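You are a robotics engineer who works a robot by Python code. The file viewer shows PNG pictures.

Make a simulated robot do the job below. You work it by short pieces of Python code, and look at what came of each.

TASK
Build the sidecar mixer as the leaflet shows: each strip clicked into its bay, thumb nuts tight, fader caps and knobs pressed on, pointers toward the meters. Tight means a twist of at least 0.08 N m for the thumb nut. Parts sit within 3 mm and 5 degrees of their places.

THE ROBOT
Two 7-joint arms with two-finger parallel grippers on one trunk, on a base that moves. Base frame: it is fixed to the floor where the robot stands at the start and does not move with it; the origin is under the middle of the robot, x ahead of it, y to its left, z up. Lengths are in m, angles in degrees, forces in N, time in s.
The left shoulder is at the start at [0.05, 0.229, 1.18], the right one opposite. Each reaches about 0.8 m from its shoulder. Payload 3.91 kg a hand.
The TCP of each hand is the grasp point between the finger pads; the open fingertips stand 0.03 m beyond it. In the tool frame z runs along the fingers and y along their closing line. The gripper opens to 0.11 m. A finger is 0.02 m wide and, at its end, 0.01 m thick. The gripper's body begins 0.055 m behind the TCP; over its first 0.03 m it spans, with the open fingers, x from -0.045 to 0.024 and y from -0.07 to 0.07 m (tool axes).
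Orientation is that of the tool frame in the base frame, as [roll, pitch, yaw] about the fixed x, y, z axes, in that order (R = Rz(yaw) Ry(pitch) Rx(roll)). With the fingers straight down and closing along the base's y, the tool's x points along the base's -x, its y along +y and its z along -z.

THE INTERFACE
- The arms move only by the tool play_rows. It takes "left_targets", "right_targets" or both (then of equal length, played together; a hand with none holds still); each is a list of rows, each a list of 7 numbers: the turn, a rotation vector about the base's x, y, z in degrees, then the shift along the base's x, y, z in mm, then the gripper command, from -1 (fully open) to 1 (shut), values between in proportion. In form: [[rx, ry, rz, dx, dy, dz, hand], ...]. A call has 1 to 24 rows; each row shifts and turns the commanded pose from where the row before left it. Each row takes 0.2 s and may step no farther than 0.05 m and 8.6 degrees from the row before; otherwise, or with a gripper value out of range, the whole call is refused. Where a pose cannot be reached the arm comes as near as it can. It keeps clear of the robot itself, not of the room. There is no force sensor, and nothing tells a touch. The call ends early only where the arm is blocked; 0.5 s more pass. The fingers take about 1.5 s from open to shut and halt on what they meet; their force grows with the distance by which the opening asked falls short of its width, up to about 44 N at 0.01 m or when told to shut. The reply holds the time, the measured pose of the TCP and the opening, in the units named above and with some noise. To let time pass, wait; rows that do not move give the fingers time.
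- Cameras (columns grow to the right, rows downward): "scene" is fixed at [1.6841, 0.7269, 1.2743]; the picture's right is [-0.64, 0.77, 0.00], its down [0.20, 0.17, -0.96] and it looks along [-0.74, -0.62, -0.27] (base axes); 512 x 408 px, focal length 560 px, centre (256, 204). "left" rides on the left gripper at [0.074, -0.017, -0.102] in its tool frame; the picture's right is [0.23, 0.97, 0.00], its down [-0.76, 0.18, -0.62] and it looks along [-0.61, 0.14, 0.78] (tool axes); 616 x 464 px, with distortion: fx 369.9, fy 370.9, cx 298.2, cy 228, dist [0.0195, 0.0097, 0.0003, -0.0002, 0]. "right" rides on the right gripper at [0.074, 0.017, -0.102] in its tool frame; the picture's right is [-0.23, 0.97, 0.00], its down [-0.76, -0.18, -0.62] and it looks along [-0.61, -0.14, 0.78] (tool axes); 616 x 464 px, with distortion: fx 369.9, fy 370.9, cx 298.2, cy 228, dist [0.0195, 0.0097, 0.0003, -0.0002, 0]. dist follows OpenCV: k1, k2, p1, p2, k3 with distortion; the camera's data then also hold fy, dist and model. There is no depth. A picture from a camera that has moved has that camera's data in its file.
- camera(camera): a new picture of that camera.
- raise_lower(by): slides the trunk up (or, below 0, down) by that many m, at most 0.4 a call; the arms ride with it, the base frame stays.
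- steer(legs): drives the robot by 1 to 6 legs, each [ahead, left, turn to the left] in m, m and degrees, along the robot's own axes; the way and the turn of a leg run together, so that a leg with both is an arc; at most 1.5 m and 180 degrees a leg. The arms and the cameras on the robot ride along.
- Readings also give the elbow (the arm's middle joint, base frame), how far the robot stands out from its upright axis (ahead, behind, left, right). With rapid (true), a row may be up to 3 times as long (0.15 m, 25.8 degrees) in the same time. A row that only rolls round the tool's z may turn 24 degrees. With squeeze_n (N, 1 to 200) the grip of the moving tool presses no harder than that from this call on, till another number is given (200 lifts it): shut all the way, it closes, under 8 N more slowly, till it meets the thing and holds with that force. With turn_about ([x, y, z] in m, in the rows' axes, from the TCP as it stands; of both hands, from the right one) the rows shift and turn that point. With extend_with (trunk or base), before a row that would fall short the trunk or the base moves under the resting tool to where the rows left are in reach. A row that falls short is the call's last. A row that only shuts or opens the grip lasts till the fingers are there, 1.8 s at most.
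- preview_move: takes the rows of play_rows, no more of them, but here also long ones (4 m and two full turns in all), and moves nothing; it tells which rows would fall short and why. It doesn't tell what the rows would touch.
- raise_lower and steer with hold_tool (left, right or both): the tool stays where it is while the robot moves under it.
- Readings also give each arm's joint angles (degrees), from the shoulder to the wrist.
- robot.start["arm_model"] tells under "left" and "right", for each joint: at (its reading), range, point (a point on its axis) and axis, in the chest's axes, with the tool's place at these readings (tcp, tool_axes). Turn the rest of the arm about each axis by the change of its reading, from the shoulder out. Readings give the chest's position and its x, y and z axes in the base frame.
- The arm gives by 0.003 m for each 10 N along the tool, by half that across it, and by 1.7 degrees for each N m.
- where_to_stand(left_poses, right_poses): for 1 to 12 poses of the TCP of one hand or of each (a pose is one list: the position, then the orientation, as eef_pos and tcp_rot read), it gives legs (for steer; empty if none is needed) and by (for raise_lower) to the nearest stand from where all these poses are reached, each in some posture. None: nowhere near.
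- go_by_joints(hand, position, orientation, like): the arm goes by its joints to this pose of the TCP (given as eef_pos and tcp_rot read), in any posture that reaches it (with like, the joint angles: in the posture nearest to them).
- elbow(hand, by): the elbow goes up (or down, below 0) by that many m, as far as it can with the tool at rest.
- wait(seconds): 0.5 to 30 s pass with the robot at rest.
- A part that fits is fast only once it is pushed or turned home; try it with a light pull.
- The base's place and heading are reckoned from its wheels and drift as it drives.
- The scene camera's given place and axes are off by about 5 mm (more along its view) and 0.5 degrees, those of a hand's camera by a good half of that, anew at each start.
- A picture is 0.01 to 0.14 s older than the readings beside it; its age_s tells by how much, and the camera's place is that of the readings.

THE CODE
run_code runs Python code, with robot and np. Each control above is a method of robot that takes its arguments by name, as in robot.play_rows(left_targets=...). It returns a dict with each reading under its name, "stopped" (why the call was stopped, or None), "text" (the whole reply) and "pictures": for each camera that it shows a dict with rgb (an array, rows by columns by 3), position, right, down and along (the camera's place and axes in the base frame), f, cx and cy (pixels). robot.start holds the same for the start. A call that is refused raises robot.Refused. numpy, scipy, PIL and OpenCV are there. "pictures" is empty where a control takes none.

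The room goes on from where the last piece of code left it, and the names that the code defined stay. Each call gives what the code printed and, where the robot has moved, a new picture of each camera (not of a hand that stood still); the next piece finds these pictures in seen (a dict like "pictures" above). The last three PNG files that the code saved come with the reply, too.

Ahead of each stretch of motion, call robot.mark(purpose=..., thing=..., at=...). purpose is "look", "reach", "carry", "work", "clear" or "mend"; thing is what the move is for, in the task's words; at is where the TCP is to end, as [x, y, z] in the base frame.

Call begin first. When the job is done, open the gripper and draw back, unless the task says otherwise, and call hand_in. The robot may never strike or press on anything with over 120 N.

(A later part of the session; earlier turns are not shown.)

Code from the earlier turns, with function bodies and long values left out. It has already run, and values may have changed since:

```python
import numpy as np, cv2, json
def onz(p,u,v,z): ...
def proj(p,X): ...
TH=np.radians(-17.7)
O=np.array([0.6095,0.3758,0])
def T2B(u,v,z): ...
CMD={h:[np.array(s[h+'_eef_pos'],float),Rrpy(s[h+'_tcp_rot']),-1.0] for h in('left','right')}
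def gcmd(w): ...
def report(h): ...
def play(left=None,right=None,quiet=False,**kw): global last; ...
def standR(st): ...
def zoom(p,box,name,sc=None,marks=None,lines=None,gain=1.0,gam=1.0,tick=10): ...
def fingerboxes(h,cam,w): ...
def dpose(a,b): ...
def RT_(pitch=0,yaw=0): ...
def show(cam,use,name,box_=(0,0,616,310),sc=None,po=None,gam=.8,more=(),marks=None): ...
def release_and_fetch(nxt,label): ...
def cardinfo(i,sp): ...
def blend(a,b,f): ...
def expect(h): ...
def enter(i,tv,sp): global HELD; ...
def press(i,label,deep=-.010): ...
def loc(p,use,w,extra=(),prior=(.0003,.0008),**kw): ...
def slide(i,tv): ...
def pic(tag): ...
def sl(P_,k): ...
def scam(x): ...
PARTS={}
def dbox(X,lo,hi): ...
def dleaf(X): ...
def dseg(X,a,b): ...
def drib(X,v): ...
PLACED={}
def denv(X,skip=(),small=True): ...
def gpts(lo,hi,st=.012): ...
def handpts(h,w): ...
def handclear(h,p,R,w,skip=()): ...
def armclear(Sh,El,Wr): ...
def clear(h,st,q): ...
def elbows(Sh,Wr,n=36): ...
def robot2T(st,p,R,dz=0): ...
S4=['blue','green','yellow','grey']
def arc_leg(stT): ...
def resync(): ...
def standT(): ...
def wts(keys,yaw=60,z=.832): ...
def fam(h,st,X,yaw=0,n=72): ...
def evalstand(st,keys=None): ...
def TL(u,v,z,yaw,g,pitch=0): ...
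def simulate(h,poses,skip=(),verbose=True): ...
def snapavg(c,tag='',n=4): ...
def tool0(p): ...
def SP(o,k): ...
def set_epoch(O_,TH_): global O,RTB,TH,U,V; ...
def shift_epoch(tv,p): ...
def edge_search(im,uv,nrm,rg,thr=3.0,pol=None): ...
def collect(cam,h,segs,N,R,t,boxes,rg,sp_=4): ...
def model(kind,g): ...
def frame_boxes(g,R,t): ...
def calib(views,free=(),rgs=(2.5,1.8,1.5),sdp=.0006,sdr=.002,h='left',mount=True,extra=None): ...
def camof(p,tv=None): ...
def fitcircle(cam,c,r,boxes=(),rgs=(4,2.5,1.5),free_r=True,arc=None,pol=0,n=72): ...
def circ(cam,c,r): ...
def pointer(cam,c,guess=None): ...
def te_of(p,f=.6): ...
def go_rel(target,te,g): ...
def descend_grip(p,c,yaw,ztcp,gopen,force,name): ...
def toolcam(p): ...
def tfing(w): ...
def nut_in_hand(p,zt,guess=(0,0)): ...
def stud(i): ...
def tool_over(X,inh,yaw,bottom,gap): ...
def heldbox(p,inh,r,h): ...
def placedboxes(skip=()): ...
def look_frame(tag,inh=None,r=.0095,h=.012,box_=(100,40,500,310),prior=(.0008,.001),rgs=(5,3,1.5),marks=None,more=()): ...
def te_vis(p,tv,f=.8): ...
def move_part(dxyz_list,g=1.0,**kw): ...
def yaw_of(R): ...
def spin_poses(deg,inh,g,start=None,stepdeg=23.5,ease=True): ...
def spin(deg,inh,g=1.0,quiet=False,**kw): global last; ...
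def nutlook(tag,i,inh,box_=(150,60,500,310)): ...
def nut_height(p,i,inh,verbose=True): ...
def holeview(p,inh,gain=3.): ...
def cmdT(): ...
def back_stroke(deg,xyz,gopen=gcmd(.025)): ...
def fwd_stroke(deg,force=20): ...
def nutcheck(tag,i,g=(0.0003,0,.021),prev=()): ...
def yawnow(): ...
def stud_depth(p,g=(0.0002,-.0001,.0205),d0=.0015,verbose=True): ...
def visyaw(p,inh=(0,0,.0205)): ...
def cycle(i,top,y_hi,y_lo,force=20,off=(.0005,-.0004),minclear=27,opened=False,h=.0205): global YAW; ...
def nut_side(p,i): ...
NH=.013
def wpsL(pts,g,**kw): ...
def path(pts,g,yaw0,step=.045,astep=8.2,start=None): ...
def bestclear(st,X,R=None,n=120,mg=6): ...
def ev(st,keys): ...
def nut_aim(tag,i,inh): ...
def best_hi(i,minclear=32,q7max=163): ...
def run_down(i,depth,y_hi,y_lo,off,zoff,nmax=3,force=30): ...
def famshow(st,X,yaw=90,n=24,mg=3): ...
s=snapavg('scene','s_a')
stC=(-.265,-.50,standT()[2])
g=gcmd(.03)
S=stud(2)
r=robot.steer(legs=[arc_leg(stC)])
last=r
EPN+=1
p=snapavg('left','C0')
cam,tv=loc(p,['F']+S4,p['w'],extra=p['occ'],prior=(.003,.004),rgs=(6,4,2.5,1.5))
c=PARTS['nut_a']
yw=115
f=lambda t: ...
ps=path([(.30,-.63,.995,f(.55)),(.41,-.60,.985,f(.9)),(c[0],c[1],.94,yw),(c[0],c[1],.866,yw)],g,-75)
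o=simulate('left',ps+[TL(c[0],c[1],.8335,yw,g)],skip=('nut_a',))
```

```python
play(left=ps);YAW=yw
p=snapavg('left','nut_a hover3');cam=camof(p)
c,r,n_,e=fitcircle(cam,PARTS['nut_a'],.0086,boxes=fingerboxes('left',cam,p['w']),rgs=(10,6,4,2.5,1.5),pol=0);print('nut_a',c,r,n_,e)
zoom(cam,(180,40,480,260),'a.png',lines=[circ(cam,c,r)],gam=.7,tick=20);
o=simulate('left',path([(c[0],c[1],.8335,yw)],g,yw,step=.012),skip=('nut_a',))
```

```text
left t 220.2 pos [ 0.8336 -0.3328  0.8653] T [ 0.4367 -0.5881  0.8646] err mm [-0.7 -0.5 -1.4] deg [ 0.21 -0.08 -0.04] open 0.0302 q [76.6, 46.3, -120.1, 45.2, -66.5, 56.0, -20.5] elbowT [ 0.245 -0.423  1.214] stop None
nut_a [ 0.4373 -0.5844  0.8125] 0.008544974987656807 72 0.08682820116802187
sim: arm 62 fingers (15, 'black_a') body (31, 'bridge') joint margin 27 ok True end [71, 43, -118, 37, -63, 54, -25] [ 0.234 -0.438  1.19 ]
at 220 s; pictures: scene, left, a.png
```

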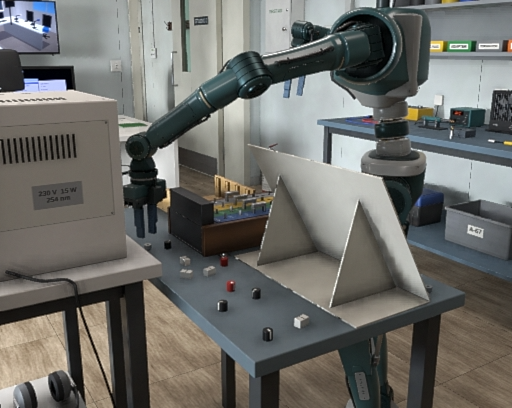

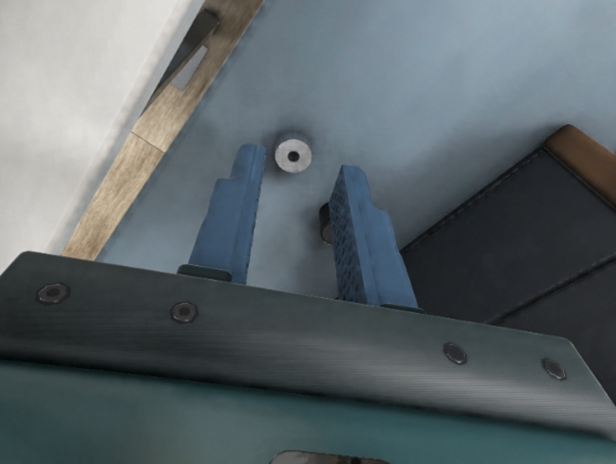

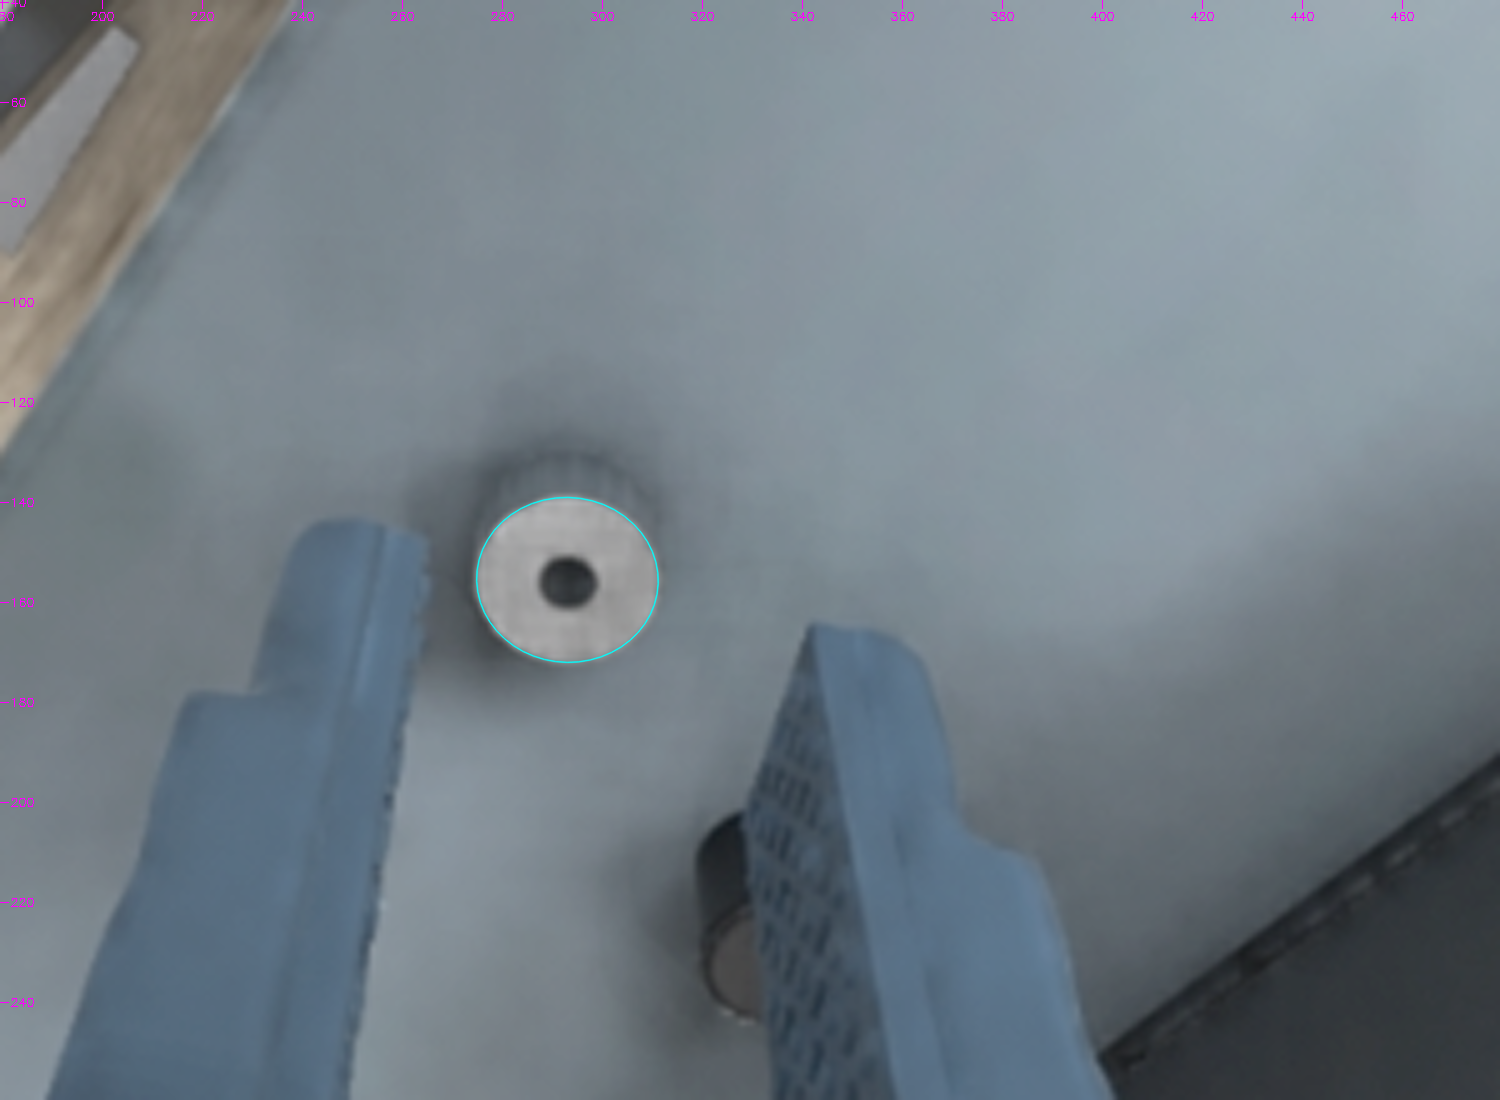

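```python
print(onz(cam,331.5,232.5,.8175),PARTS['black_a'])
PARTS['nut_a']=c
descend_grip(p,c,yw,.8338,g,20,'nut_a')
p=snapavg('left','nut_a gripped');tv=tool0(p);print(tv[0])
NIH=nut_in_hand(p,tv[0][2]-.8125)
zoom(p,(230,120,370,230),'a.png',sc=7,gam=.7,tick=0);
```

```text
[ 0.3954 -0.5637  0.8175] [ 0.3934 -0.5672  0.8175]
sim: arm 63 fingers (15, 'black_a') body (31, 'uv') joint margin 28 ok True end [71, 43, -118, 37, -63, 55, -25] [ 0.235 -0.437  1.192]
left t 222.3 pos [ 0.8351 -0.329   0.8341] T [ 0.4369 -0.584   0.8334] err mm [-0.8  0.1 -1.4] deg [ 0.11 -0.09  0.16] open 0.0162 q [70.7, 42.8, -117.9, 37.6, -63.9, 54.6, -24.7] elbowT [ 0.236 -0.438  1.19 ] stop None
[ 0.4369 -0.584   0.8334]
nut in hand [ 0.04 -0.07 20.94] r 2.80 48 rim [ 0.08 -0.16 20.94] r 8.55
at 222 s; pictures: scene, left, a.png
```

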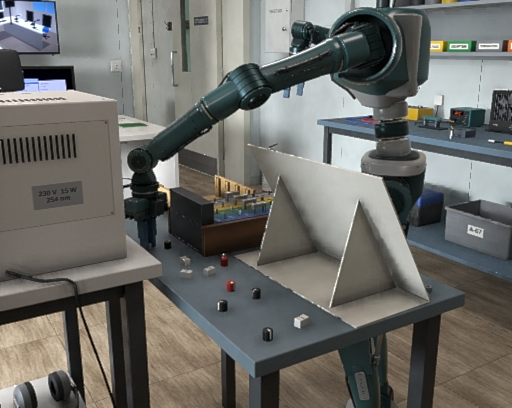

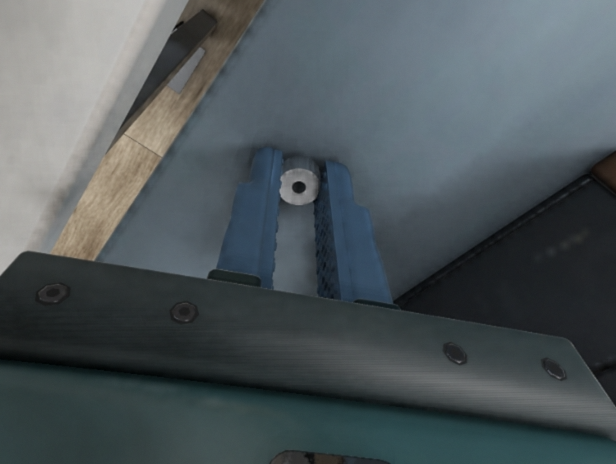

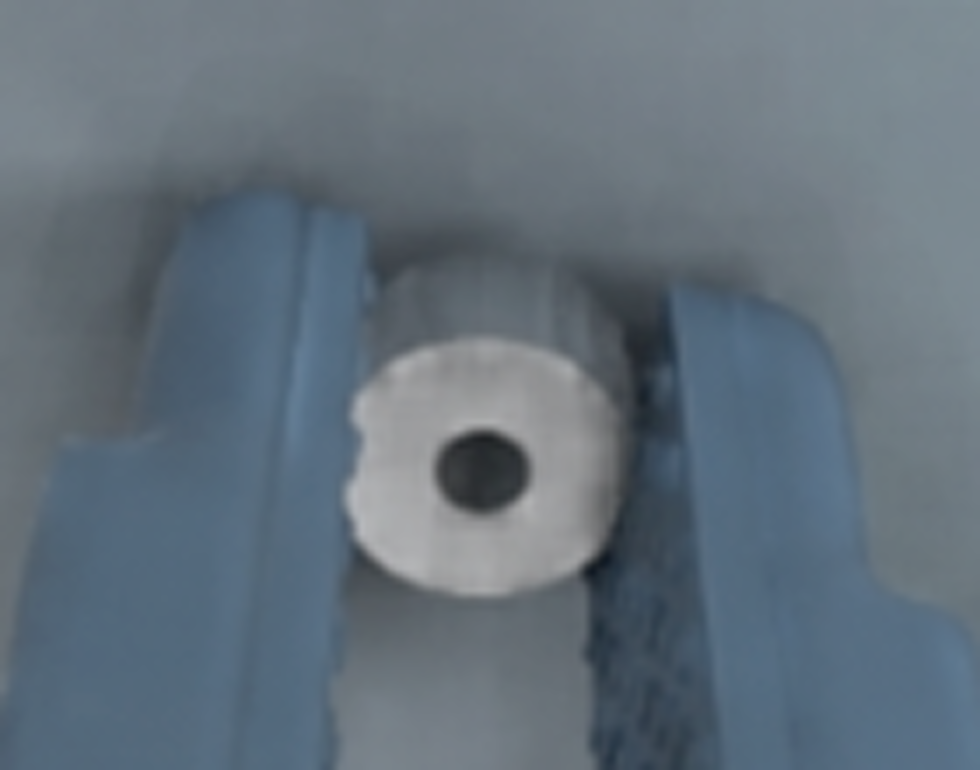

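```python
del PARTS['nut_a']
Y2=198
t,R=tool_over(stud(4),NIH,Y2,NIH[2]+NH,.0045);t=t+[.0003,.0003,-.0005]
f=lambda s:yw+(Y2-yw)*s
ps=path([(c[0],c[1],.90,yw),(.42,-.595,.975,yw),(.30,-.62,.995,f(.3)),(.10,-.63,.985,f(.9)),(t[0],t[1],t[2]+.022,Y2),(t[0],t[1],t[2],Y2)],1.0,yw)
o=simulate('left',ps)
assert min(x[3][0] for x in o)>10 and min(x[4][0] for x in o)>20 and o[-1][6][6]<166
robot.mark(purpose='carry',thing='thumb nut onto the stud of the MASTER strip',at=list(T2B(*t)))
play(left=ps);YAW=Y2
p,cam,tv,NIH,e=nut_aim('n4 hover',4,NIH)
```

```text
sim: arm 68 fingers (25, 'black_a') body (32, 'uv') joint margin 10 ok True end [92, 40, -130, 127, -114, 59, 162] [ 0.242 -0.465  1.275]
left t 226.1 pos [ 0.4532 -0.2432  0.9237] T [ 0.048  -0.6283  0.923 ] err mm [-1.2  1.1  0. ] deg [-0.   -0.1   0.26] open 0.0162 q [81.7, 44.4, -118.9, 126.6, -117.3, 67.0, 158.1] elbowT [ 0.244 -0.438  1.243] stop None
locate n 376 med px 0.21 corr [ 4.05 -0.19 -1.7 ] [-0.1   1.31  0.07] sd mm [0.25 0.5  0.23]
  vis-meas [ 1.7  -0.45 -0.06 -0.1   1.31  0.07]
  vis-cmd [ 0.21  0.21 -0.06 -0.06  1.22  0.33]
nut in hand [ 0.16 -0.09 20.94] r 2.78 48 rim [ 0.17 -0.14 20.94] r 8.58
nut bottom - stud top [-0.11  0.53  3.95] tilt 1.22
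at 226 s; pictures: scene, left, a.png
```

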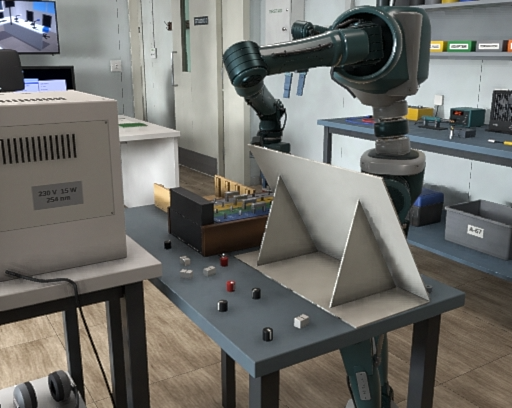

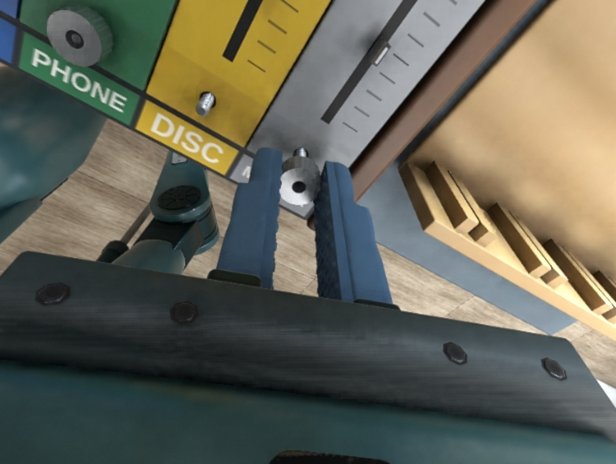

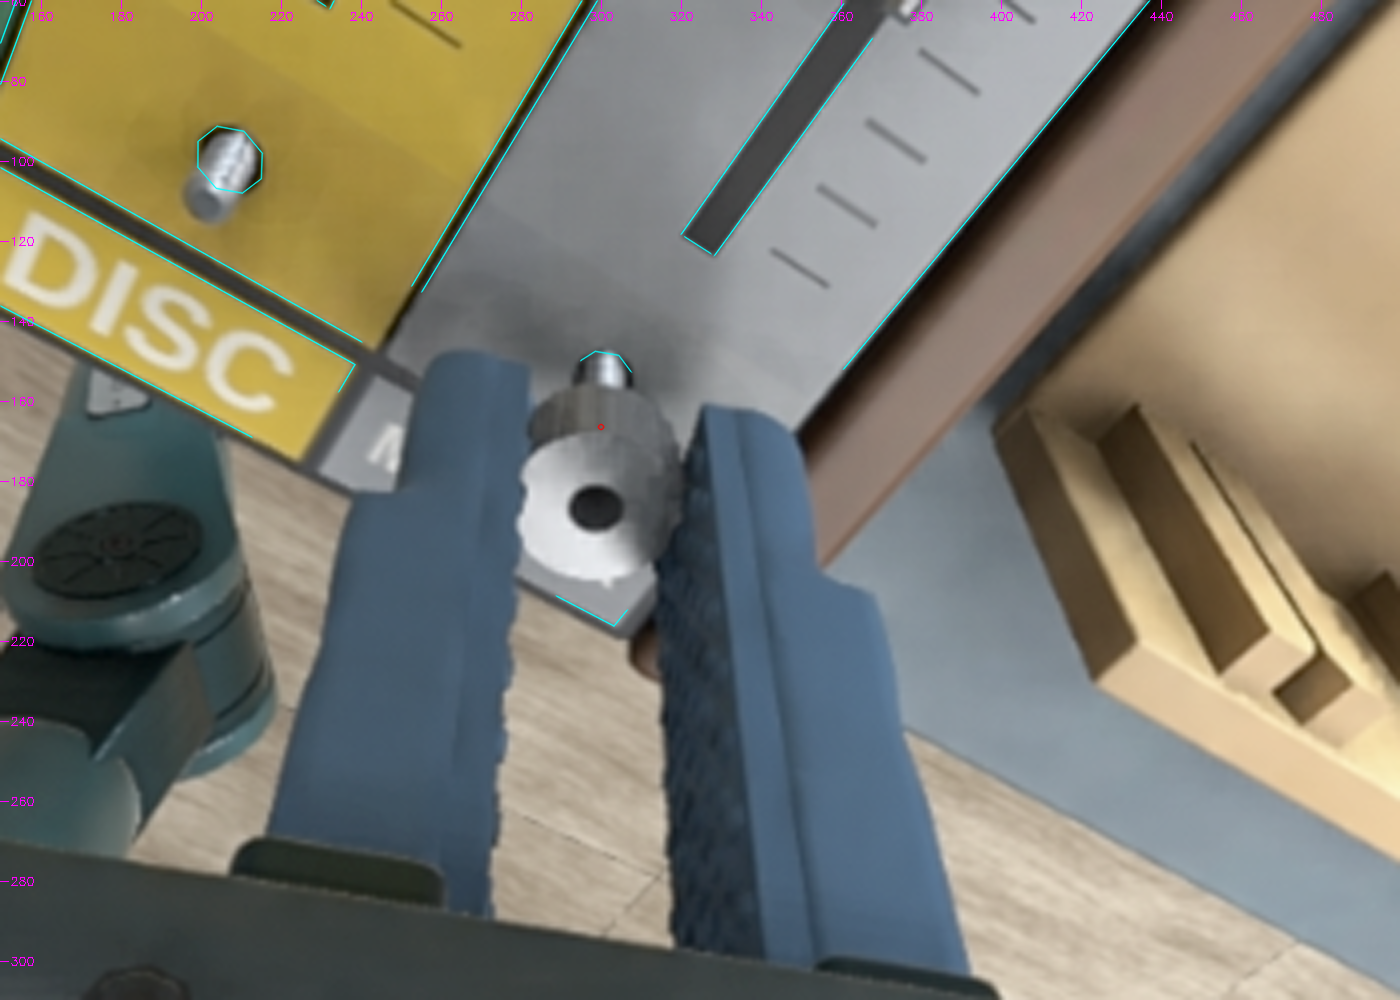

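```python
def nut_on(i,e,tag):
    global NIH
    d=-(e[:2]+[.0004,0])*.8
    move_part([(d[0],d[1],-(e[2]-.002)),(d[0],d[1],-(e[2]+.0025))])
    p,cam,tv,NIH,e=nut_aim(tag+' on',i,NIH)
    if e[2]<-.0012 and np.linalg.norm(e[:2]+[.0004,0])<.001:
        dz=-(e[2]+.0109+.013-.01645)-.0015;print('dz',dz)
        move_part([(-(e[0]+.0004)*.5,-e[1]*.5,dz)])
        p,cam,tv,NIH,e=nut_aim(tag+' thread',i,NIH);nut_height(p,i,NIH);return stud_depth(p,g=NIH)
DEP=nut_on(4,e,'n4')
```

```text
left t 226.9 pos [ 0.4532 -0.2441  0.9181] T [ 0.0483 -0.6291  0.9174] err mm [-0.8  0.5  0.9] deg [-0.   -0.1   0.26] open 0.0162 q [81.0, 44.0, -119.0, 125.8, -117.8, 66.6, 158.1] elbowT [ 0.242 -0.443  1.237] stop None
locate n 365 med px 0.17 corr [ 3.73 -0.42 -1.59] [-0.01  1.39  0.03] sd mm [0.22 0.46 0.22]
  vis-meas [ 1.2  -0.47  0.07 -0.01  1.39  0.03]
  vis-cmd [ 0.24 -0.23  0.93  0.03  1.29  0.29]
nut in hand [ 0.16 -0.09 20.94] r 2.78 48 rim [ 0.24 -0.11 20.94] r 8.54
nut bottom - stud top [-0.35 -0.28 -1.51] tilt 1.29
dz -0.007436862246679705
left t 227.4 pos [ 0.4548 -0.2427  0.911 ] T [ 0.0493 -0.6273  0.9103] err mm [0.7 1.8 1.2] deg [ 0.1  -0.2   0.26] open 0.0162 q [80.2, 43.8, -119.2, 125.0, -118.5, 66.1, 157.9] elbowT [ 0.245 -0.439  1.231] stop None
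locate n 265 med px 0.23 corr [ 2.99 -0.95  1.21] [-0.44  1.09  0.24] sd mm [0.12 0.44 0.22]
  vis-meas [ 1.16 -2.04  2.83 -0.44  1.09  0.24]
  vis-cmd [ 1.27 -0.1   4.02 -0.28  0.94  0.5 ]
nut in hand [ 0.18 -0.12 20.94] r 2.77 48 rim [ 0.15 -0.23 20.94] r 8.59
nut bottom - stud top [ 0.87 -0.15 -5.86] tilt 0.98
n4 thread nut top above plate 16.67 miss 0.52 r 8.69 in hand [-0.68 -0.04 22.31] tcp above plate 38.97
n4 thread stud depth 4.60 contrast 31
at 227 s; pictures: scene, left, a.png
```

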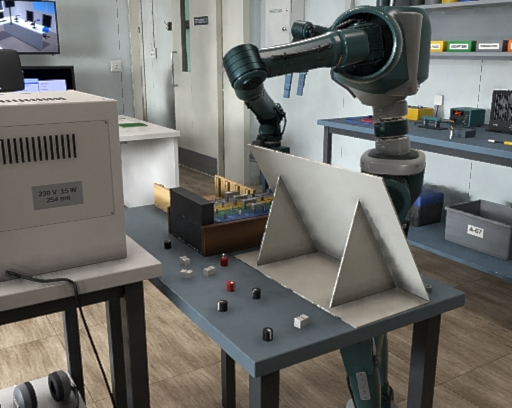

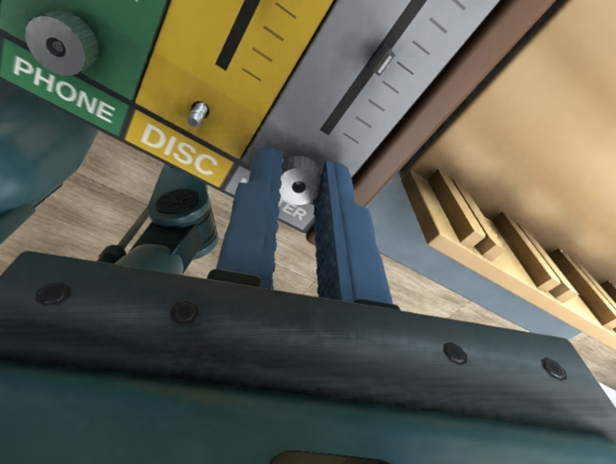

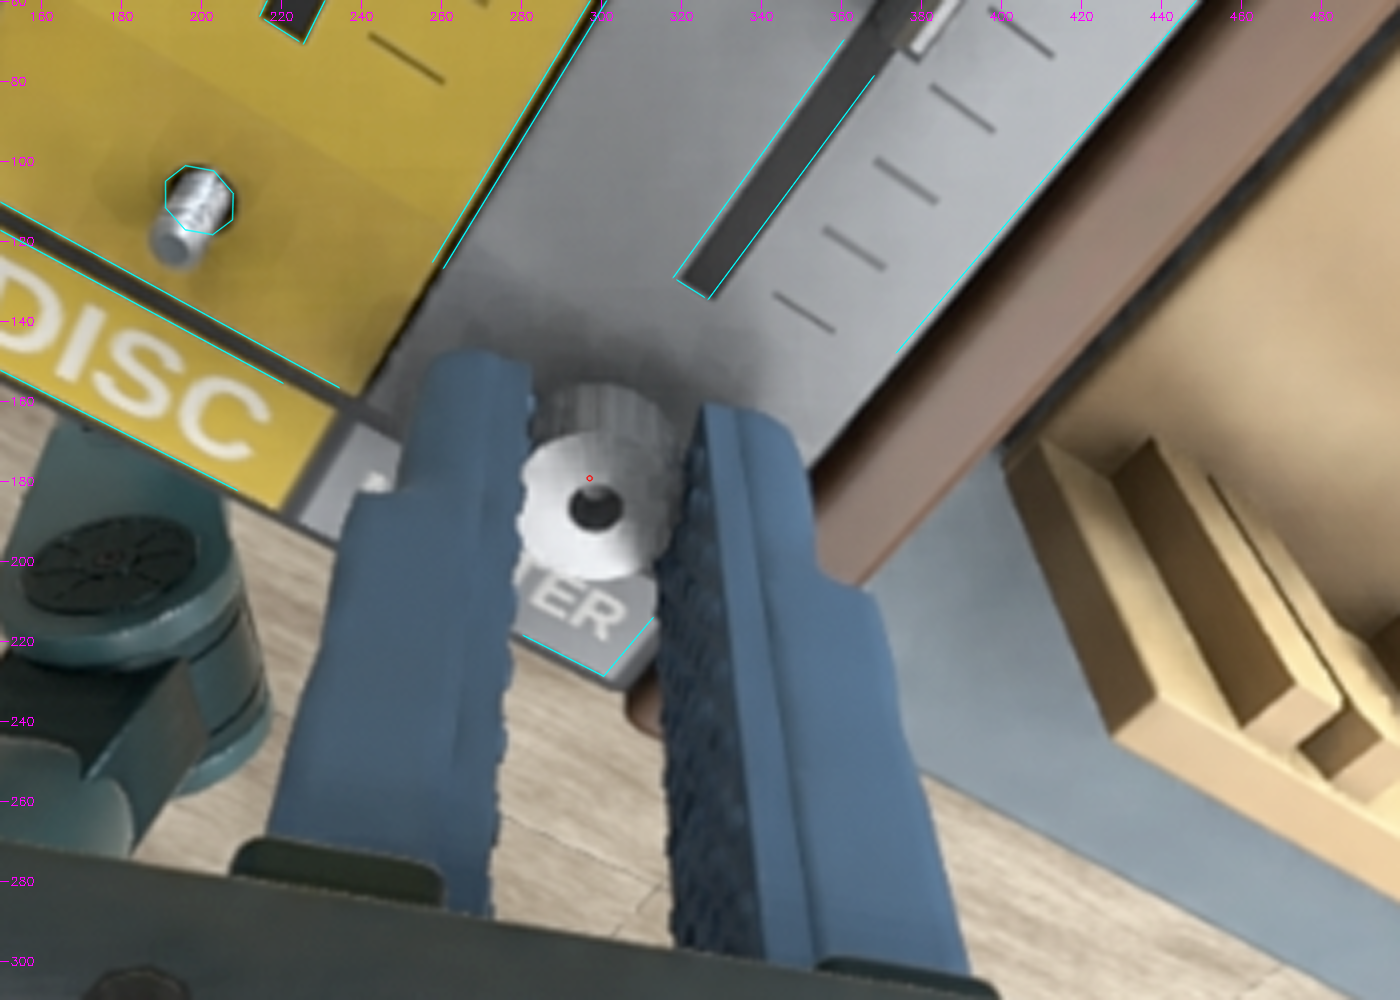

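```python
robot.mark(purpose='work',thing='screw the thumb nut down on the MASTER strip',at=list(T2B(*stud(4)[:2],0.908)))
spin(-328,np.array([.0001,-.0001,0]),squeeze_n=30);YAW=-130
p,Y,ih,tv=nutcheck('n4_1',4,g=NIH);DEP=stud_depth(p,g=ih)
print(best_hi(4))
cam,tv=loc(p,['F']+S4,p['w'],extra=p['occ'],prior=(.0008,.001),rgs=(5,3,1.5));show(cam,['F']+S4,'b.png')
```

```text
left t 230.8 pos [ 0.4546 -0.2434  0.9119] T [ 0.0494 -0.628   0.9112] err mm [0.5 1.1 2.1] deg [-0.12 -0.19 -0.24] open 0.0158 q [91.6, 37.5, -132.8, 125.0, -116.1, 56.1, -164.8] elbowT [ 0.237 -0.476  1.272] stop None
n4_1 nut top above plate 16.04 miss -0.15 r 8.63 in hand [ 0.24 -0.12 20.61] tcp above plate 36.65
vis-cmd [-0.09 -0.23  1.7   0.35  0.57 -0.18] chest [0.1965, -0.0172, 1.2822]
n4_1 stud depth 3.90 contrast 144
(180, (61, True, 32, (47, 'rack'), (82, 'nut2'), 19, [49, 48, -84, 125, -126, 85, 127], array([ 0.215, -0.382,  1.139])))
locate n 413 med px 0.17 corr [ 1.22 -2.17 -0.4 ] [0.4  0.79 0.06] sd mm [0.33 0.07 0.07]
  vis-meas [-0.16 -1.47 -0.39  0.4   0.79  0.06]
at 231 s; pictures: scene, left, a.png, b.png
```

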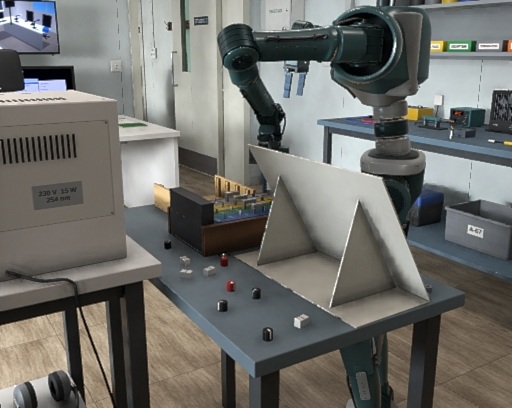

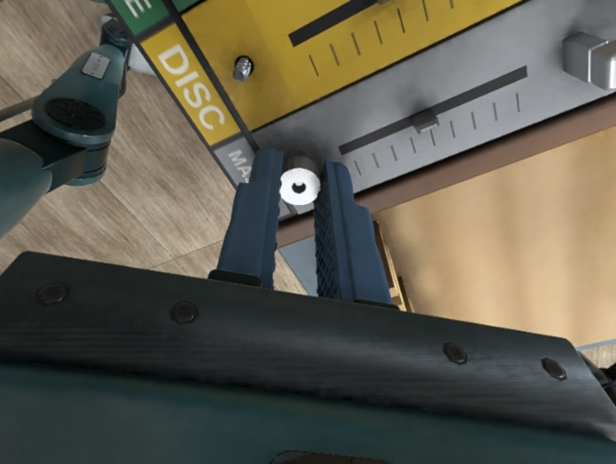

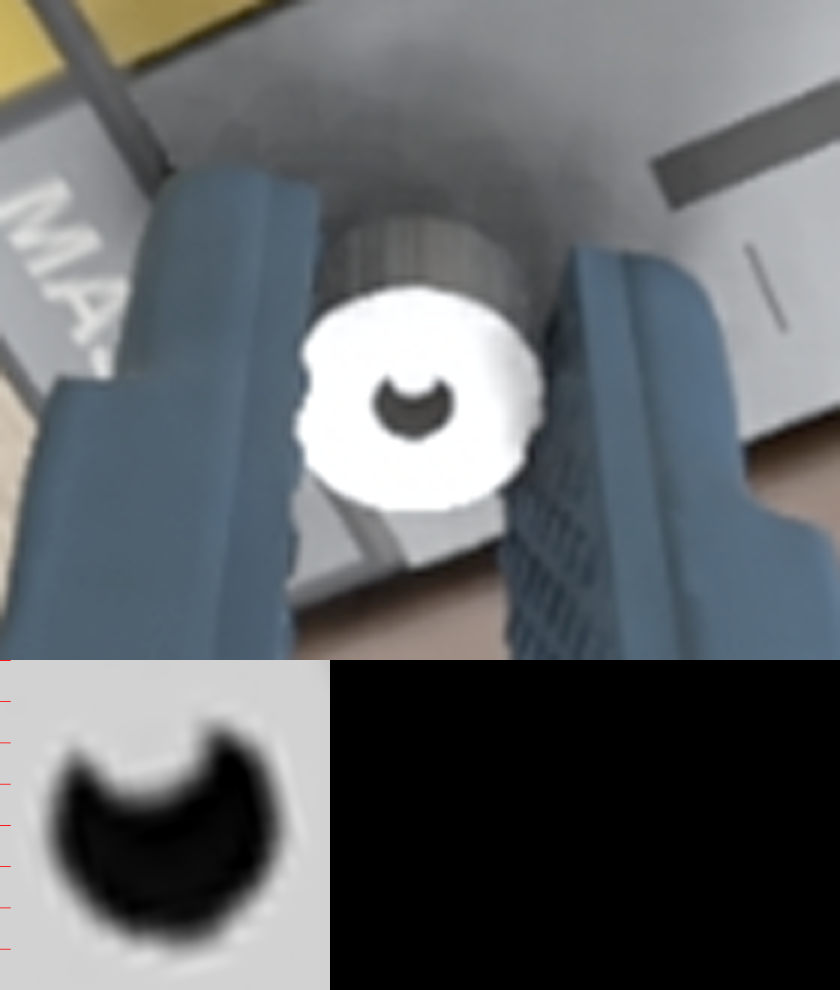

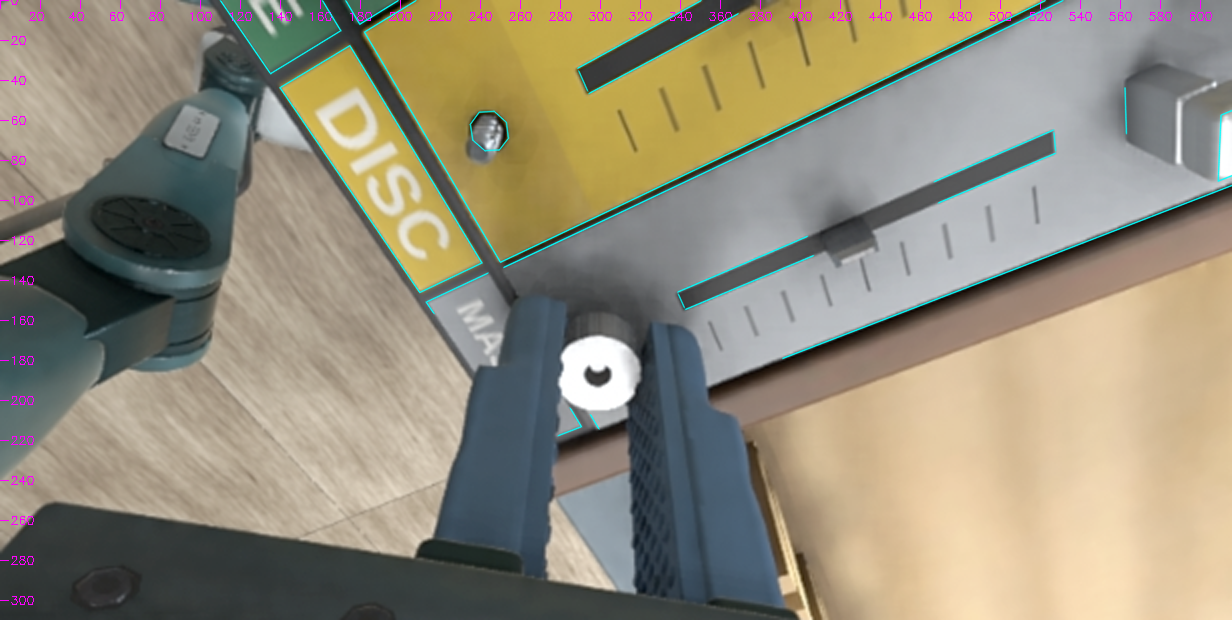

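```python
DEP=run_down(4,.0039,180,-130,(.0001,.0002),.0003)
```

```text
t 238.9 low elbow [ 0.213 -0.38   1.136] q [93.2, 37.6, -133.6, 125.7, -115.2, 55.4, -164.4] open 0.0158 None
n4_108 nut top above plate 15.33 miss -0.20 r 8.61 in hand [-0.27 -0.13 21.11] tcp above plate 36.44
vis-cmd [ 0.28 -0.06  0.54  0.22  0.77  0.04] chest [0.1968, -0.0179, 1.2769]
n4_108 stud depth 3.20 contrast 159
t 246.9 low elbow [ 0.213 -0.378  1.129] q [89.9, 39.9, -129.5, 126.0, -116.1, 58.8, -166.3] open 0.0161 None
n4_109 nut top above plate 14.65 miss -0.15 r 8.63 in hand [ 0.58 -0.12 20.71] tcp above plate 35.36
vis-cmd [-0.25 -0.66  0.16  0.01  0.72 -0.27] chest [0.1964, -0.0179, 1.2752]
n4_109 stud depth 2.40 contrast 154
Traceback (most recent call last):
  File "code124", line 1, in <module>
    DEP=run_down(4,.0039,180,-130,(.0001,.0002),.0003)
  File "code113", line 4, in run_down
    cycle(i,top,y_hi,y_lo,force=force,off=off,h=.0207-zoff)
    ~~~~~^^^^^^^^^^^^^^^^^^^^^^^^^^^^^^^^^^^^^^^^^^^^^^^^^^
  File "code96", line 8, in cycle
    assert min(x[2] for x in o)>=minclear and min(x[4][0] for x in o)>15,(min(x[2] for x in o),min(x[4] for x in o))
           ^^^^^^^^^^^^^^^^^^^^^^^^^^^^^^^^^^^^^^^^^^^^^^^^^^^^^^^^^^^^^
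AssertionError: (25, (77, 'handles'))
at 247 s; pictures: scene, a.png
```

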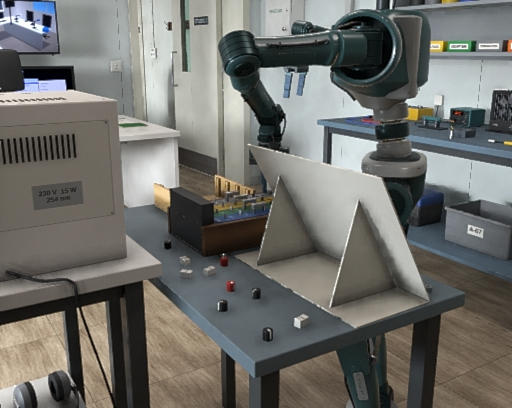

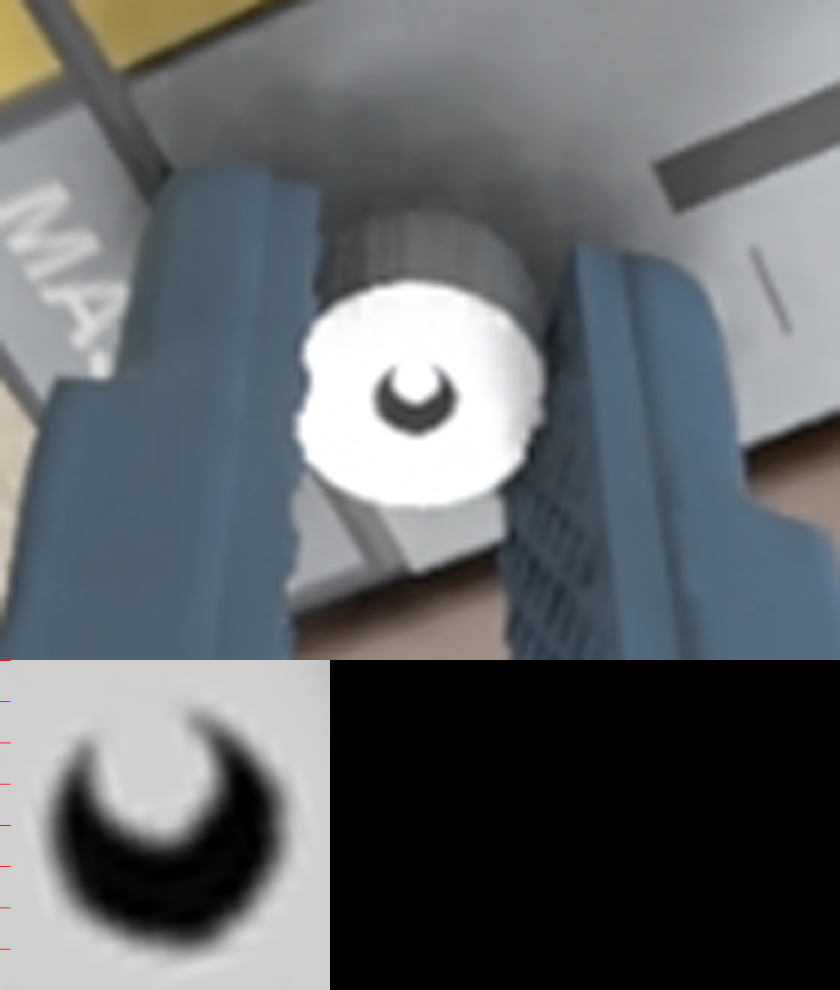

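```python
print(best_hi(4,minclear=30))
DEP=run_down(4,.0025,166,-130,(.0001,.0003),.0003,nmax=1)
print(best_hi(4,minclear=30))
DEP=run_down(4,DEP,166,-130,(.0001,.0003),-.0005,nmax=1,force=35)
p0,R0,_=CMD['left'];play(left=[(p0,R0,gcmd(.028))],quiet=True)
pb=snapavg('left','n4_open',n=8);print('open  ',visyaw(pb),last['left_joint angles']);stud_depth(pb);nut_height(pb,4,np.array([0,0,.0205]));
```

```text
(165, (58, True, 30, (46, 'rack'), (81, 'nut2'), 18, [51, 49, -85, 126, -125, 85, 113], array([ 0.218, -0.383,  1.137])))
t 254.6 low elbow [ 0.216 -0.381  1.138] q [89.6, 39.5, -129.5, 125.7, -116.4, 59.1, -165.9] open 0.016 None
n4_110 nut top above plate 14.11 miss -0.14 r 8.63 in hand [-0.54 -0.09 20.34] tcp above plate 34.45
vis-cmd [ 0.35  0.05 -0.05  0.2   0.43 -0.2 ] chest [0.1977, -0.0177, 1.2771]
n4_110 stud depth 2.00 contrast 151
(160, (57, True, 30, (46, 'rack'), (80, 'nut2'), 19, [50, 49, -85, 125, -126, 85, 108], array([ 0.219, -0.383,  1.137])))
t 262.7 low elbow [ 0.217 -0.378  1.135] q [89.9, 39.6, -129.5, 125.8, -115.8, 58.9, -165.9] open 0.0161 None
n4_111 nut top above plate 13.61 miss -0.16 r 8.64 in hand [-0.11 -0.15 21.26] tcp above plate 34.86
vis-cmd [ 0.21 -0.37  0.06  0.38  0.71  0.21] chest [0.1973, -0.0176, 1.2749]
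n4_111 stud depth 1.40 contrast 145
open   [-0.67  0.21  1.23  0.39  0.74  0.21] [90.0, 39.7, -129.5, 126.0, -115.8, 59.0, -165.7]
n4_open stud depth 1.30 contrast 149
n4_open nut top above plate 13.59 miss -0.08 r 8.66 in hand [ 0.02  1.   22.43] tcp above plate 36.03
at 264 s; pictures: scene, left, a.png
```

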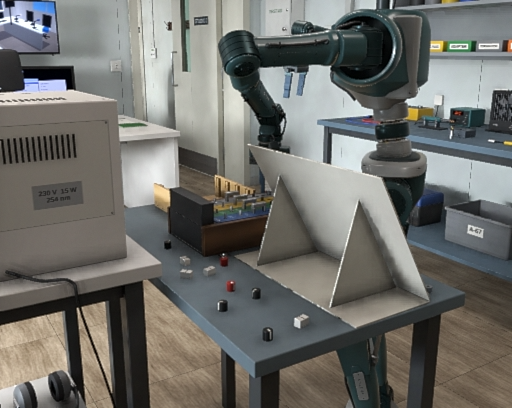

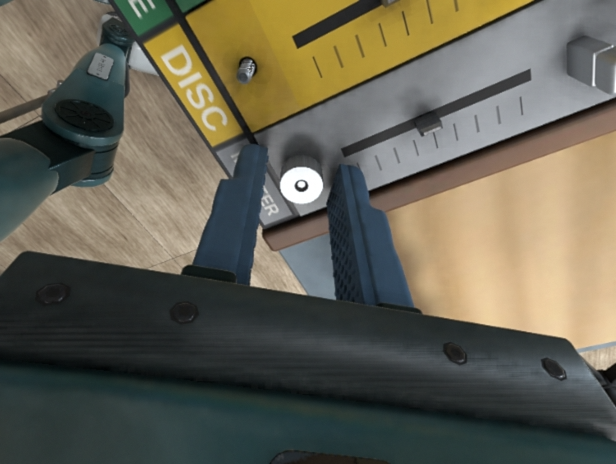

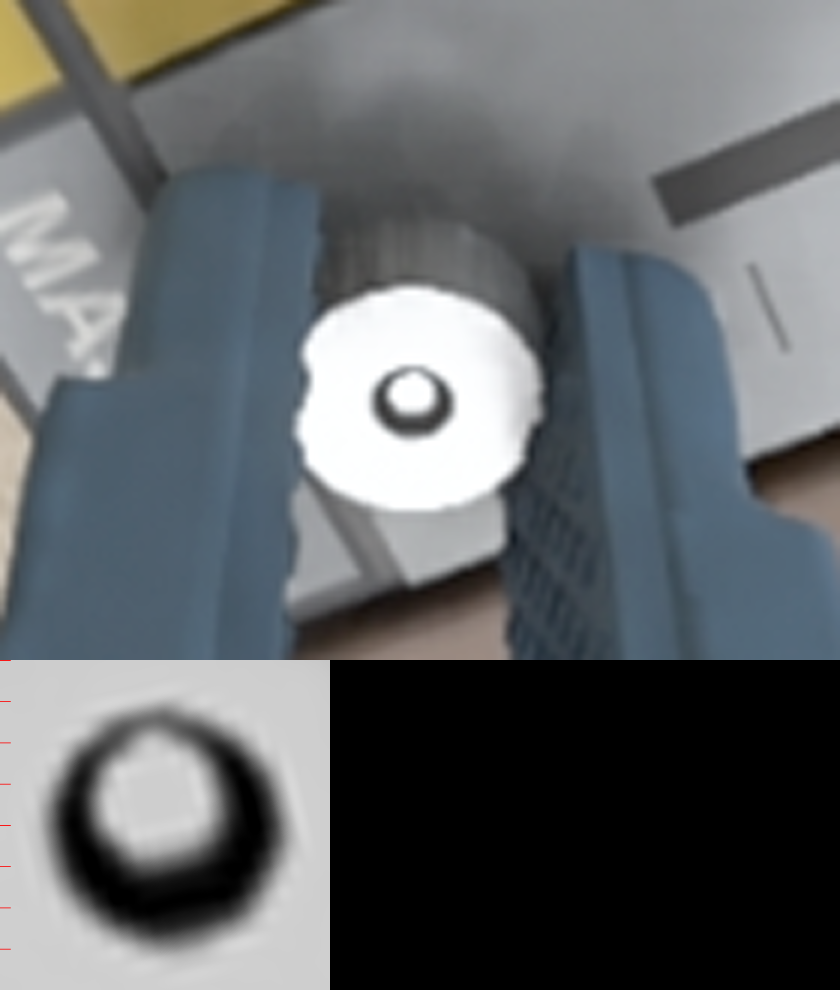

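```python
PLACED['nut4']=np.r_[stud(4)[:2],.8742+.0133]
st0=standT();print(st0)
for st in [(st0[0],st0[1],-10,1.283),(st0[0],st0[1],-20,1.283)]:
    print('==',np.round(st,3),(np.array(st[:2])+standR(st)[:2,:2]@[.05,.229]).round(3))
    for k in ['nut_d','red_c','red_d']:
        print(k);famshow(st,np.r_[PARTS[k][:2],.835],n=16)
    print('stud3');famshow(st,np.r_[stud(3)[:2],.909],yaw=190,n=16)
    print('gain2');famshow(st,np.r_[SP('green','gain')[:2],.912],n=16)
for k in ['nut_d','red_c','red_d']:
    print(k,[(yw,)+tuple(x[0] for x in handclear('left',np.r_[PARTS[k][:2],.8335],RT_(0,yw),.03,skip=(k,))) for yw in range(-180,180,30)])
```

```text
(np.float64(-0.2710001223945506), np.float64(-0.5002808757047428), np.float64(-50.44162732144599), 1.275)
== [ -0.271  -0.5   -10.      1.283] [-0.182 -0.283]
nut_d
   [ -17   24   35   98 -151   96 -108] [-0.22 -0.14  1.01] clear 101 margin 13 tcp in chest [ 0.25  0.51 -0.45]
   [ -26   38   25   98 -136   86  -94] [-0.23 -0.07  1.06] clear 101 margin 28 tcp in chest [ 0.25  0.51 -0.45]
   [ -34   54   15   98 -124   73  -83] [-0.22 -0.02  1.12] clear 101 margin 32 tcp in chest [ 0.25  0.51 -0.45]
   [ -41   70    6   98 -113   58  -74] [-0.18  0.01  1.19] clear 101 margin 25 tcp in chest [ 0.25  0.51 -0.45]
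   [ -32   87  -18   98 -103   41  -67] [-0.12  0.02  1.25] clear 101 margin 34 tcp in chest [ 0.25  0.51 -0.45]
   [-63 104  -2  98 -92  24 -62] [-0.06  0.    1.3 ] clear 101 margin 3 tcp in chest [ 0.25  0.51 -0.45]
red_c
   [ -20   25    3  117 -156   96  -71] [-0.24 -0.14  1.01] clear 111 margin 8 tcp in chest [ 0.27  0.32 -0.45]
   [ -19   44  -11  117 -144   86  -54] [-0.2  -0.07  1.06] clear 111 margin 20 tcp in chest [ 0.27  0.32 -0.45]
   [  -7   62  -32  117 -135   73  -39] [-0.14 -0.02  1.13] clear 111 margin 27 tcp in chest [ 0.27  0.32 -0.45]
   [  34   72  -83  117 -130   59  -25] [-0.07 -0.01  1.19] clear 111 margin 27 tcp in chest [ 0.27  0.32 -0.45]
   [  83   65 -141  117 -129   44   -9] [ 0.   -0.04  1.25] clear 111 margin 6 tcp in chest [ 0.27  0.32 -0.45]
red_d
   [ -13   39  -23  121 -152   91  -44] [-0.19 -0.09  1.04] clear 130 margin 12 tcp in chest [ 0.26  0.25 -0.45]
   [   3   55  -47  121 -143   80  -27] [-0.12 -0.05  1.09] clear 130 margin 21 tcp in chest [ 0.26  0.25 -0.45]
   [  38   63  -89  121 -137   67  -11] [-0.04 -0.04  1.16] clear 130 margin 23 tcp in chest [ 0.26  0.25 -0.45]
   [  74   56 -131  121 -134   53    5] [ 0.03 -0.07  1.22] clear 130 margin 16 tcp in chest [ 0.26  0.25 -0.45]
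stud3
   [  38    9  -70  100 -141  104   96] [ 0.01 -0.29  1.04] clear 140 margin 11 tcp in chest [ 0.33 -0.03 -0.37]
   [  55   12  -88  100 -125   91  108] [ 0.07 -0.28  1.11] clear 120 margin 24 tcp in chest [ 0.33 -0.03 -0.37]
   [  72   10 -106  100 -112   75  116] [ 0.11 -0.3   1.18] clear 129 margin 33 tcp in chest [ 0.33 -0.03 -0.37]
   [  87    3 -123  100  -99   58  121] [ 0.12 -0.34  1.26] clear 155 margin 24 tcp in chest [ 0.33 -0.03 -0.37]
   [ 101   -8 -137  100  -86   41  122] [ 0.11 -0.39  1.32] clear 185 margin 10 tcp in chest [ 0.33 -0.03 -0.37]
gain2
   [  47    0  -42   60 -150   97  -45] [ 0.05 -0.34  1.08] clear 33 margin 14 tcp in chest [ 0.54  0.05 -0.37]
   [  56    7  -62   60 -130   90  -36] [ 0.08 -0.31  1.12] clear 28 margin 25 tcp in chest [ 0.54  0.05 -0.37]
   [  66   10  -83   60 -111   80  -30] [ 0.1  -0.3   1.16] clear 33 margin 33 tcp in chest [ 0.54  0.05 -0.37]
   [  77   10 -105   60  -93   69  -28] [ 0.12 -0.3   1.21] clear 45 margin 33 tcp in chest [ 0.54  0.05 -0.37]
   [  87    5 -126   60  -72   58  -30] [ 0.12 -0.33  1.26] clear 58 margin 21 tcp in chest [ 0.54  0.05 -0.37]
== [ -0.271  -0.5   -20.      1.283] [-0.146 -0.302]
nut_d
   [ -44   36   37  100 -130   79  -93] [-0.23 -0.07  1.09] clear 101 margin 22 tcp in chest [ 0.16  0.55 -0.45]
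   [ -57   50   31  100 -119   65  -83] [-0.2  -0.02  1.16] clear 101 margin 9 tcp in chest [ 0.16  0.55 -0.45]
   [  75  102 -134  100 -101   32  -67] [-0.09  0.    1.28] clear 101 margin 13 tcp in chest [ 0.16  0.55 -0.45]
   [-24 101 -51 100 -90  14 -63] [-0.01 -0.02  1.32] clear 101 margin 42 tcp in chest [ 0.16  0.55 -0.45]
   [-62 114 -30 100  69   4 152] [ 0.06 -0.07  1.32] clear 101 margin 4 tcp in chest [ 0.16  0.55 -0.45]
red_c
   [ -34   25   14  122 -151   90  -68] [-0.23 -0.12  1.04] clear 111 margin 13 tcp in chest [ 0.21  0.36 -0.45]
   [ -38   45    4  122 -142   79  -51] [-0.18 -0.06  1.1 ] clear 111 margin 22 tcp in chest [ 0.21  0.36 -0.45]
   [ -37   64   -8  122 -137   66  -35] [-0.11 -0.02  1.16] clear 111 margin 22 tcp in chest [ 0.21  0.36 -0.45]
   [  -5   81  -50  122 -135   52  -18] [-0.03 -0.02  1.22] clear 111 margin 22 tcp in chest [ 0.21  0.36 -0.45]
red_d
   [ -31   22    1  126 -160   93  -58] [-0.23 -0.15  1.03] clear 130 margin 4 tcp in chest [ 0.21  0.29 -0.45]
   [ -29   42  -11  126 -151   85  -39] [-0.17 -0.08  1.07] clear 130 margin 13 tcp in chest [ 0.21  0.29 -0.45]
   [ -18   61  -31  126 -145   74  -22] [-0.09 -0.04  1.12] clear 130 margin 18 tcp in chest [ 0.21  0.29 -0.45]
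   [  24   73  -80  126 -142   61   -4] [-0.   -0.05  1.18] clear 130 margin 18 tcp in chest [ 0.21  0.29 -0.45]
   [  76   65 -141  126 -144   49   16] [ 0.08 -0.09  1.23] clear 130 margin 6 tcp in chest [ 0.21  0.29 -0.45]
stud3
   [  37   19  -69  109 -138  102  104] [ 0.06 -0.29  1.05] clear 106 margin 13 tcp in chest [ 0.33  0.03 -0.37]
   [  56   23  -89  109 -124   88  116] [ 0.12 -0.29  1.12] clear 88 margin 27 tcp in chest [ 0.33  0.03 -0.37]
   [  75   20 -110  109 -112   72  125] [ 0.15 -0.32  1.2 ] clear 114 margin 35 tcp in chest [ 0.33  0.03 -0.37]
   [  91   11 -128  109 -102   54  131] [ 0.16 -0.37  1.28] clear 150 margin 19 tcp in chest [ 0.33  0.03 -0.37]
   [ 104   -2 -142  109  -92   36  134] [ 0.13 -0.43  1.34] clear 186 margin 5 tcp in chest [ 0.33  0.03 -0.37]
gain2
   [  42   15  -41   74 -144  100  -37] [ 0.08 -0.31  1.07] clear 19 margin 15 tcp in chest [ 0.52  0.15 -0.37]
   [  53   23  -63   74 -125   90  -28] [ 0.11 -0.28  1.11] clear 16 margin 25 tcp in chest [ 0.52  0.15 -0.37]
   [  67   27  -87   74 -108   77  -21] [ 0.14 -0.28  1.17] clear 29 margin 38 tcp in chest [ 0.52  0.15 -0.37]
   [  82   25 -112   74  -91   64  -19] [ 0.16 -0.29  1.23] clear 47 margin 35 tcp in chest [ 0.52  0.15 -0.37]
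   [  94   18 -134   74  -71   50  -22] [ 0.16 -0.33  1.29] clear 64 margin 13 tcp in chest [ 0.52  0.15 -0.37]
nut_d [(-180, 23, 6), (-150, 12, 25), (-120, 6, 19), (-90, 8, 23), (-60, 6, 19), (-30, 12, 25), (0, 23, 33), (30, 12, 25), (60, 6, 19), (90, 8, 23), (120, 6, 19), (150, 12, 8)]
red_c [(-180, 29, 16), (-150, 23, 34), (-120, 17, 29), (-90, 19, 33), (-60, 17, 29), (-30, 23, 35), (0, 29, 43), (30, 23, 35), (60, 17, 29), (90, 19, 33), (120, 17, 29), (150, 23, 18)]
red_d [(-180, 29, 36), (-150, 37, 53), (-120, 39, 48), (-90, 40, 52), (-60, 35, 48), (-30, 29, 54), (0, 29, 62), (30, 37, 54), (60, 39, 48), (90, 40, 52), (120, 35, 48), (150, 29, 37)]
at 264 s; pictures: none, as the robot has not moved
```

```python
g=gcmd(.03);S=stud(4)
ps=path([(S[0],S[1],.935,-130),(.055,-.62,.985,-95)],g,-130)
simulate('left',ps,skip=('nut4',))
robot.mark(purpose='clear',thing='thumb nut of the MASTER strip',at=list(ps[-1][0]))
play(left=ps)
robot.mark(purpose='reach',thing='fourth thumb nut',at=list(T2B(*PARTS['nut_d'][:2],.834)))
r=robot.steer(legs=[[0,0,41.0]]);last=r;print(r['text'][:200]);resync();EPN+=1;print(standT());report('left')
YAW=yaw_of(cmdT()[1]);print(YAW)
p=snapavg('left','A0');cam=camof(p);show(cam,['F']+S4,'a.png')
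```

```text
sim: arm 151 fingers (54, 'rack') body (98, 'handles') joint margin 5 ok True end [98, 48, -122, 134, -105, 68, -136] [ 0.249 -0.423  1.294]
left t 265.5 pos [ 0.4619 -0.2371  0.9853] T [ 0.0542 -0.6197  0.9846] err mm [-0.7  0.6 -0.4] deg [-0.22 -0.01  0.26] open 0.0293 q [95.7, 47.6, -121.6, 134.0, -107.2, 67.8, -135.6] elbowT [ 0.249 -0.422  1.292] stop None
time: 267.7
left_eef_pos: [0.5408, -0.0012, 0.9857]
left_tcp_rot: [179.9, 0.2, 108.4]
left_opening: 0.0293
left_joint angles: [95.7, 47.6, -121.6, 134.0, -107.2, 67.7, -135.8]
left_elbow: [0.6411, 0.2
(np.float64(-0.26853701503657695), np.float64(-0.5024951706586945), np.float64(-7.741627321445996), 1.2815)
left t 267.7 pos [ 0.5408 -0.0012  0.9857] T [ 0.0513 -0.3709  0.985 ] err mm [0. 0. 0.] deg [0. 0. 0.] open 0.0293 q [95.7, 47.6, -121.6, 134.0, -107.2, 67.7, -135.8] elbowT [ 0.062 -0.097  1.294] stop None
-52.44162732144599
at 268 s; pictures: scene, right, left, a.png
```

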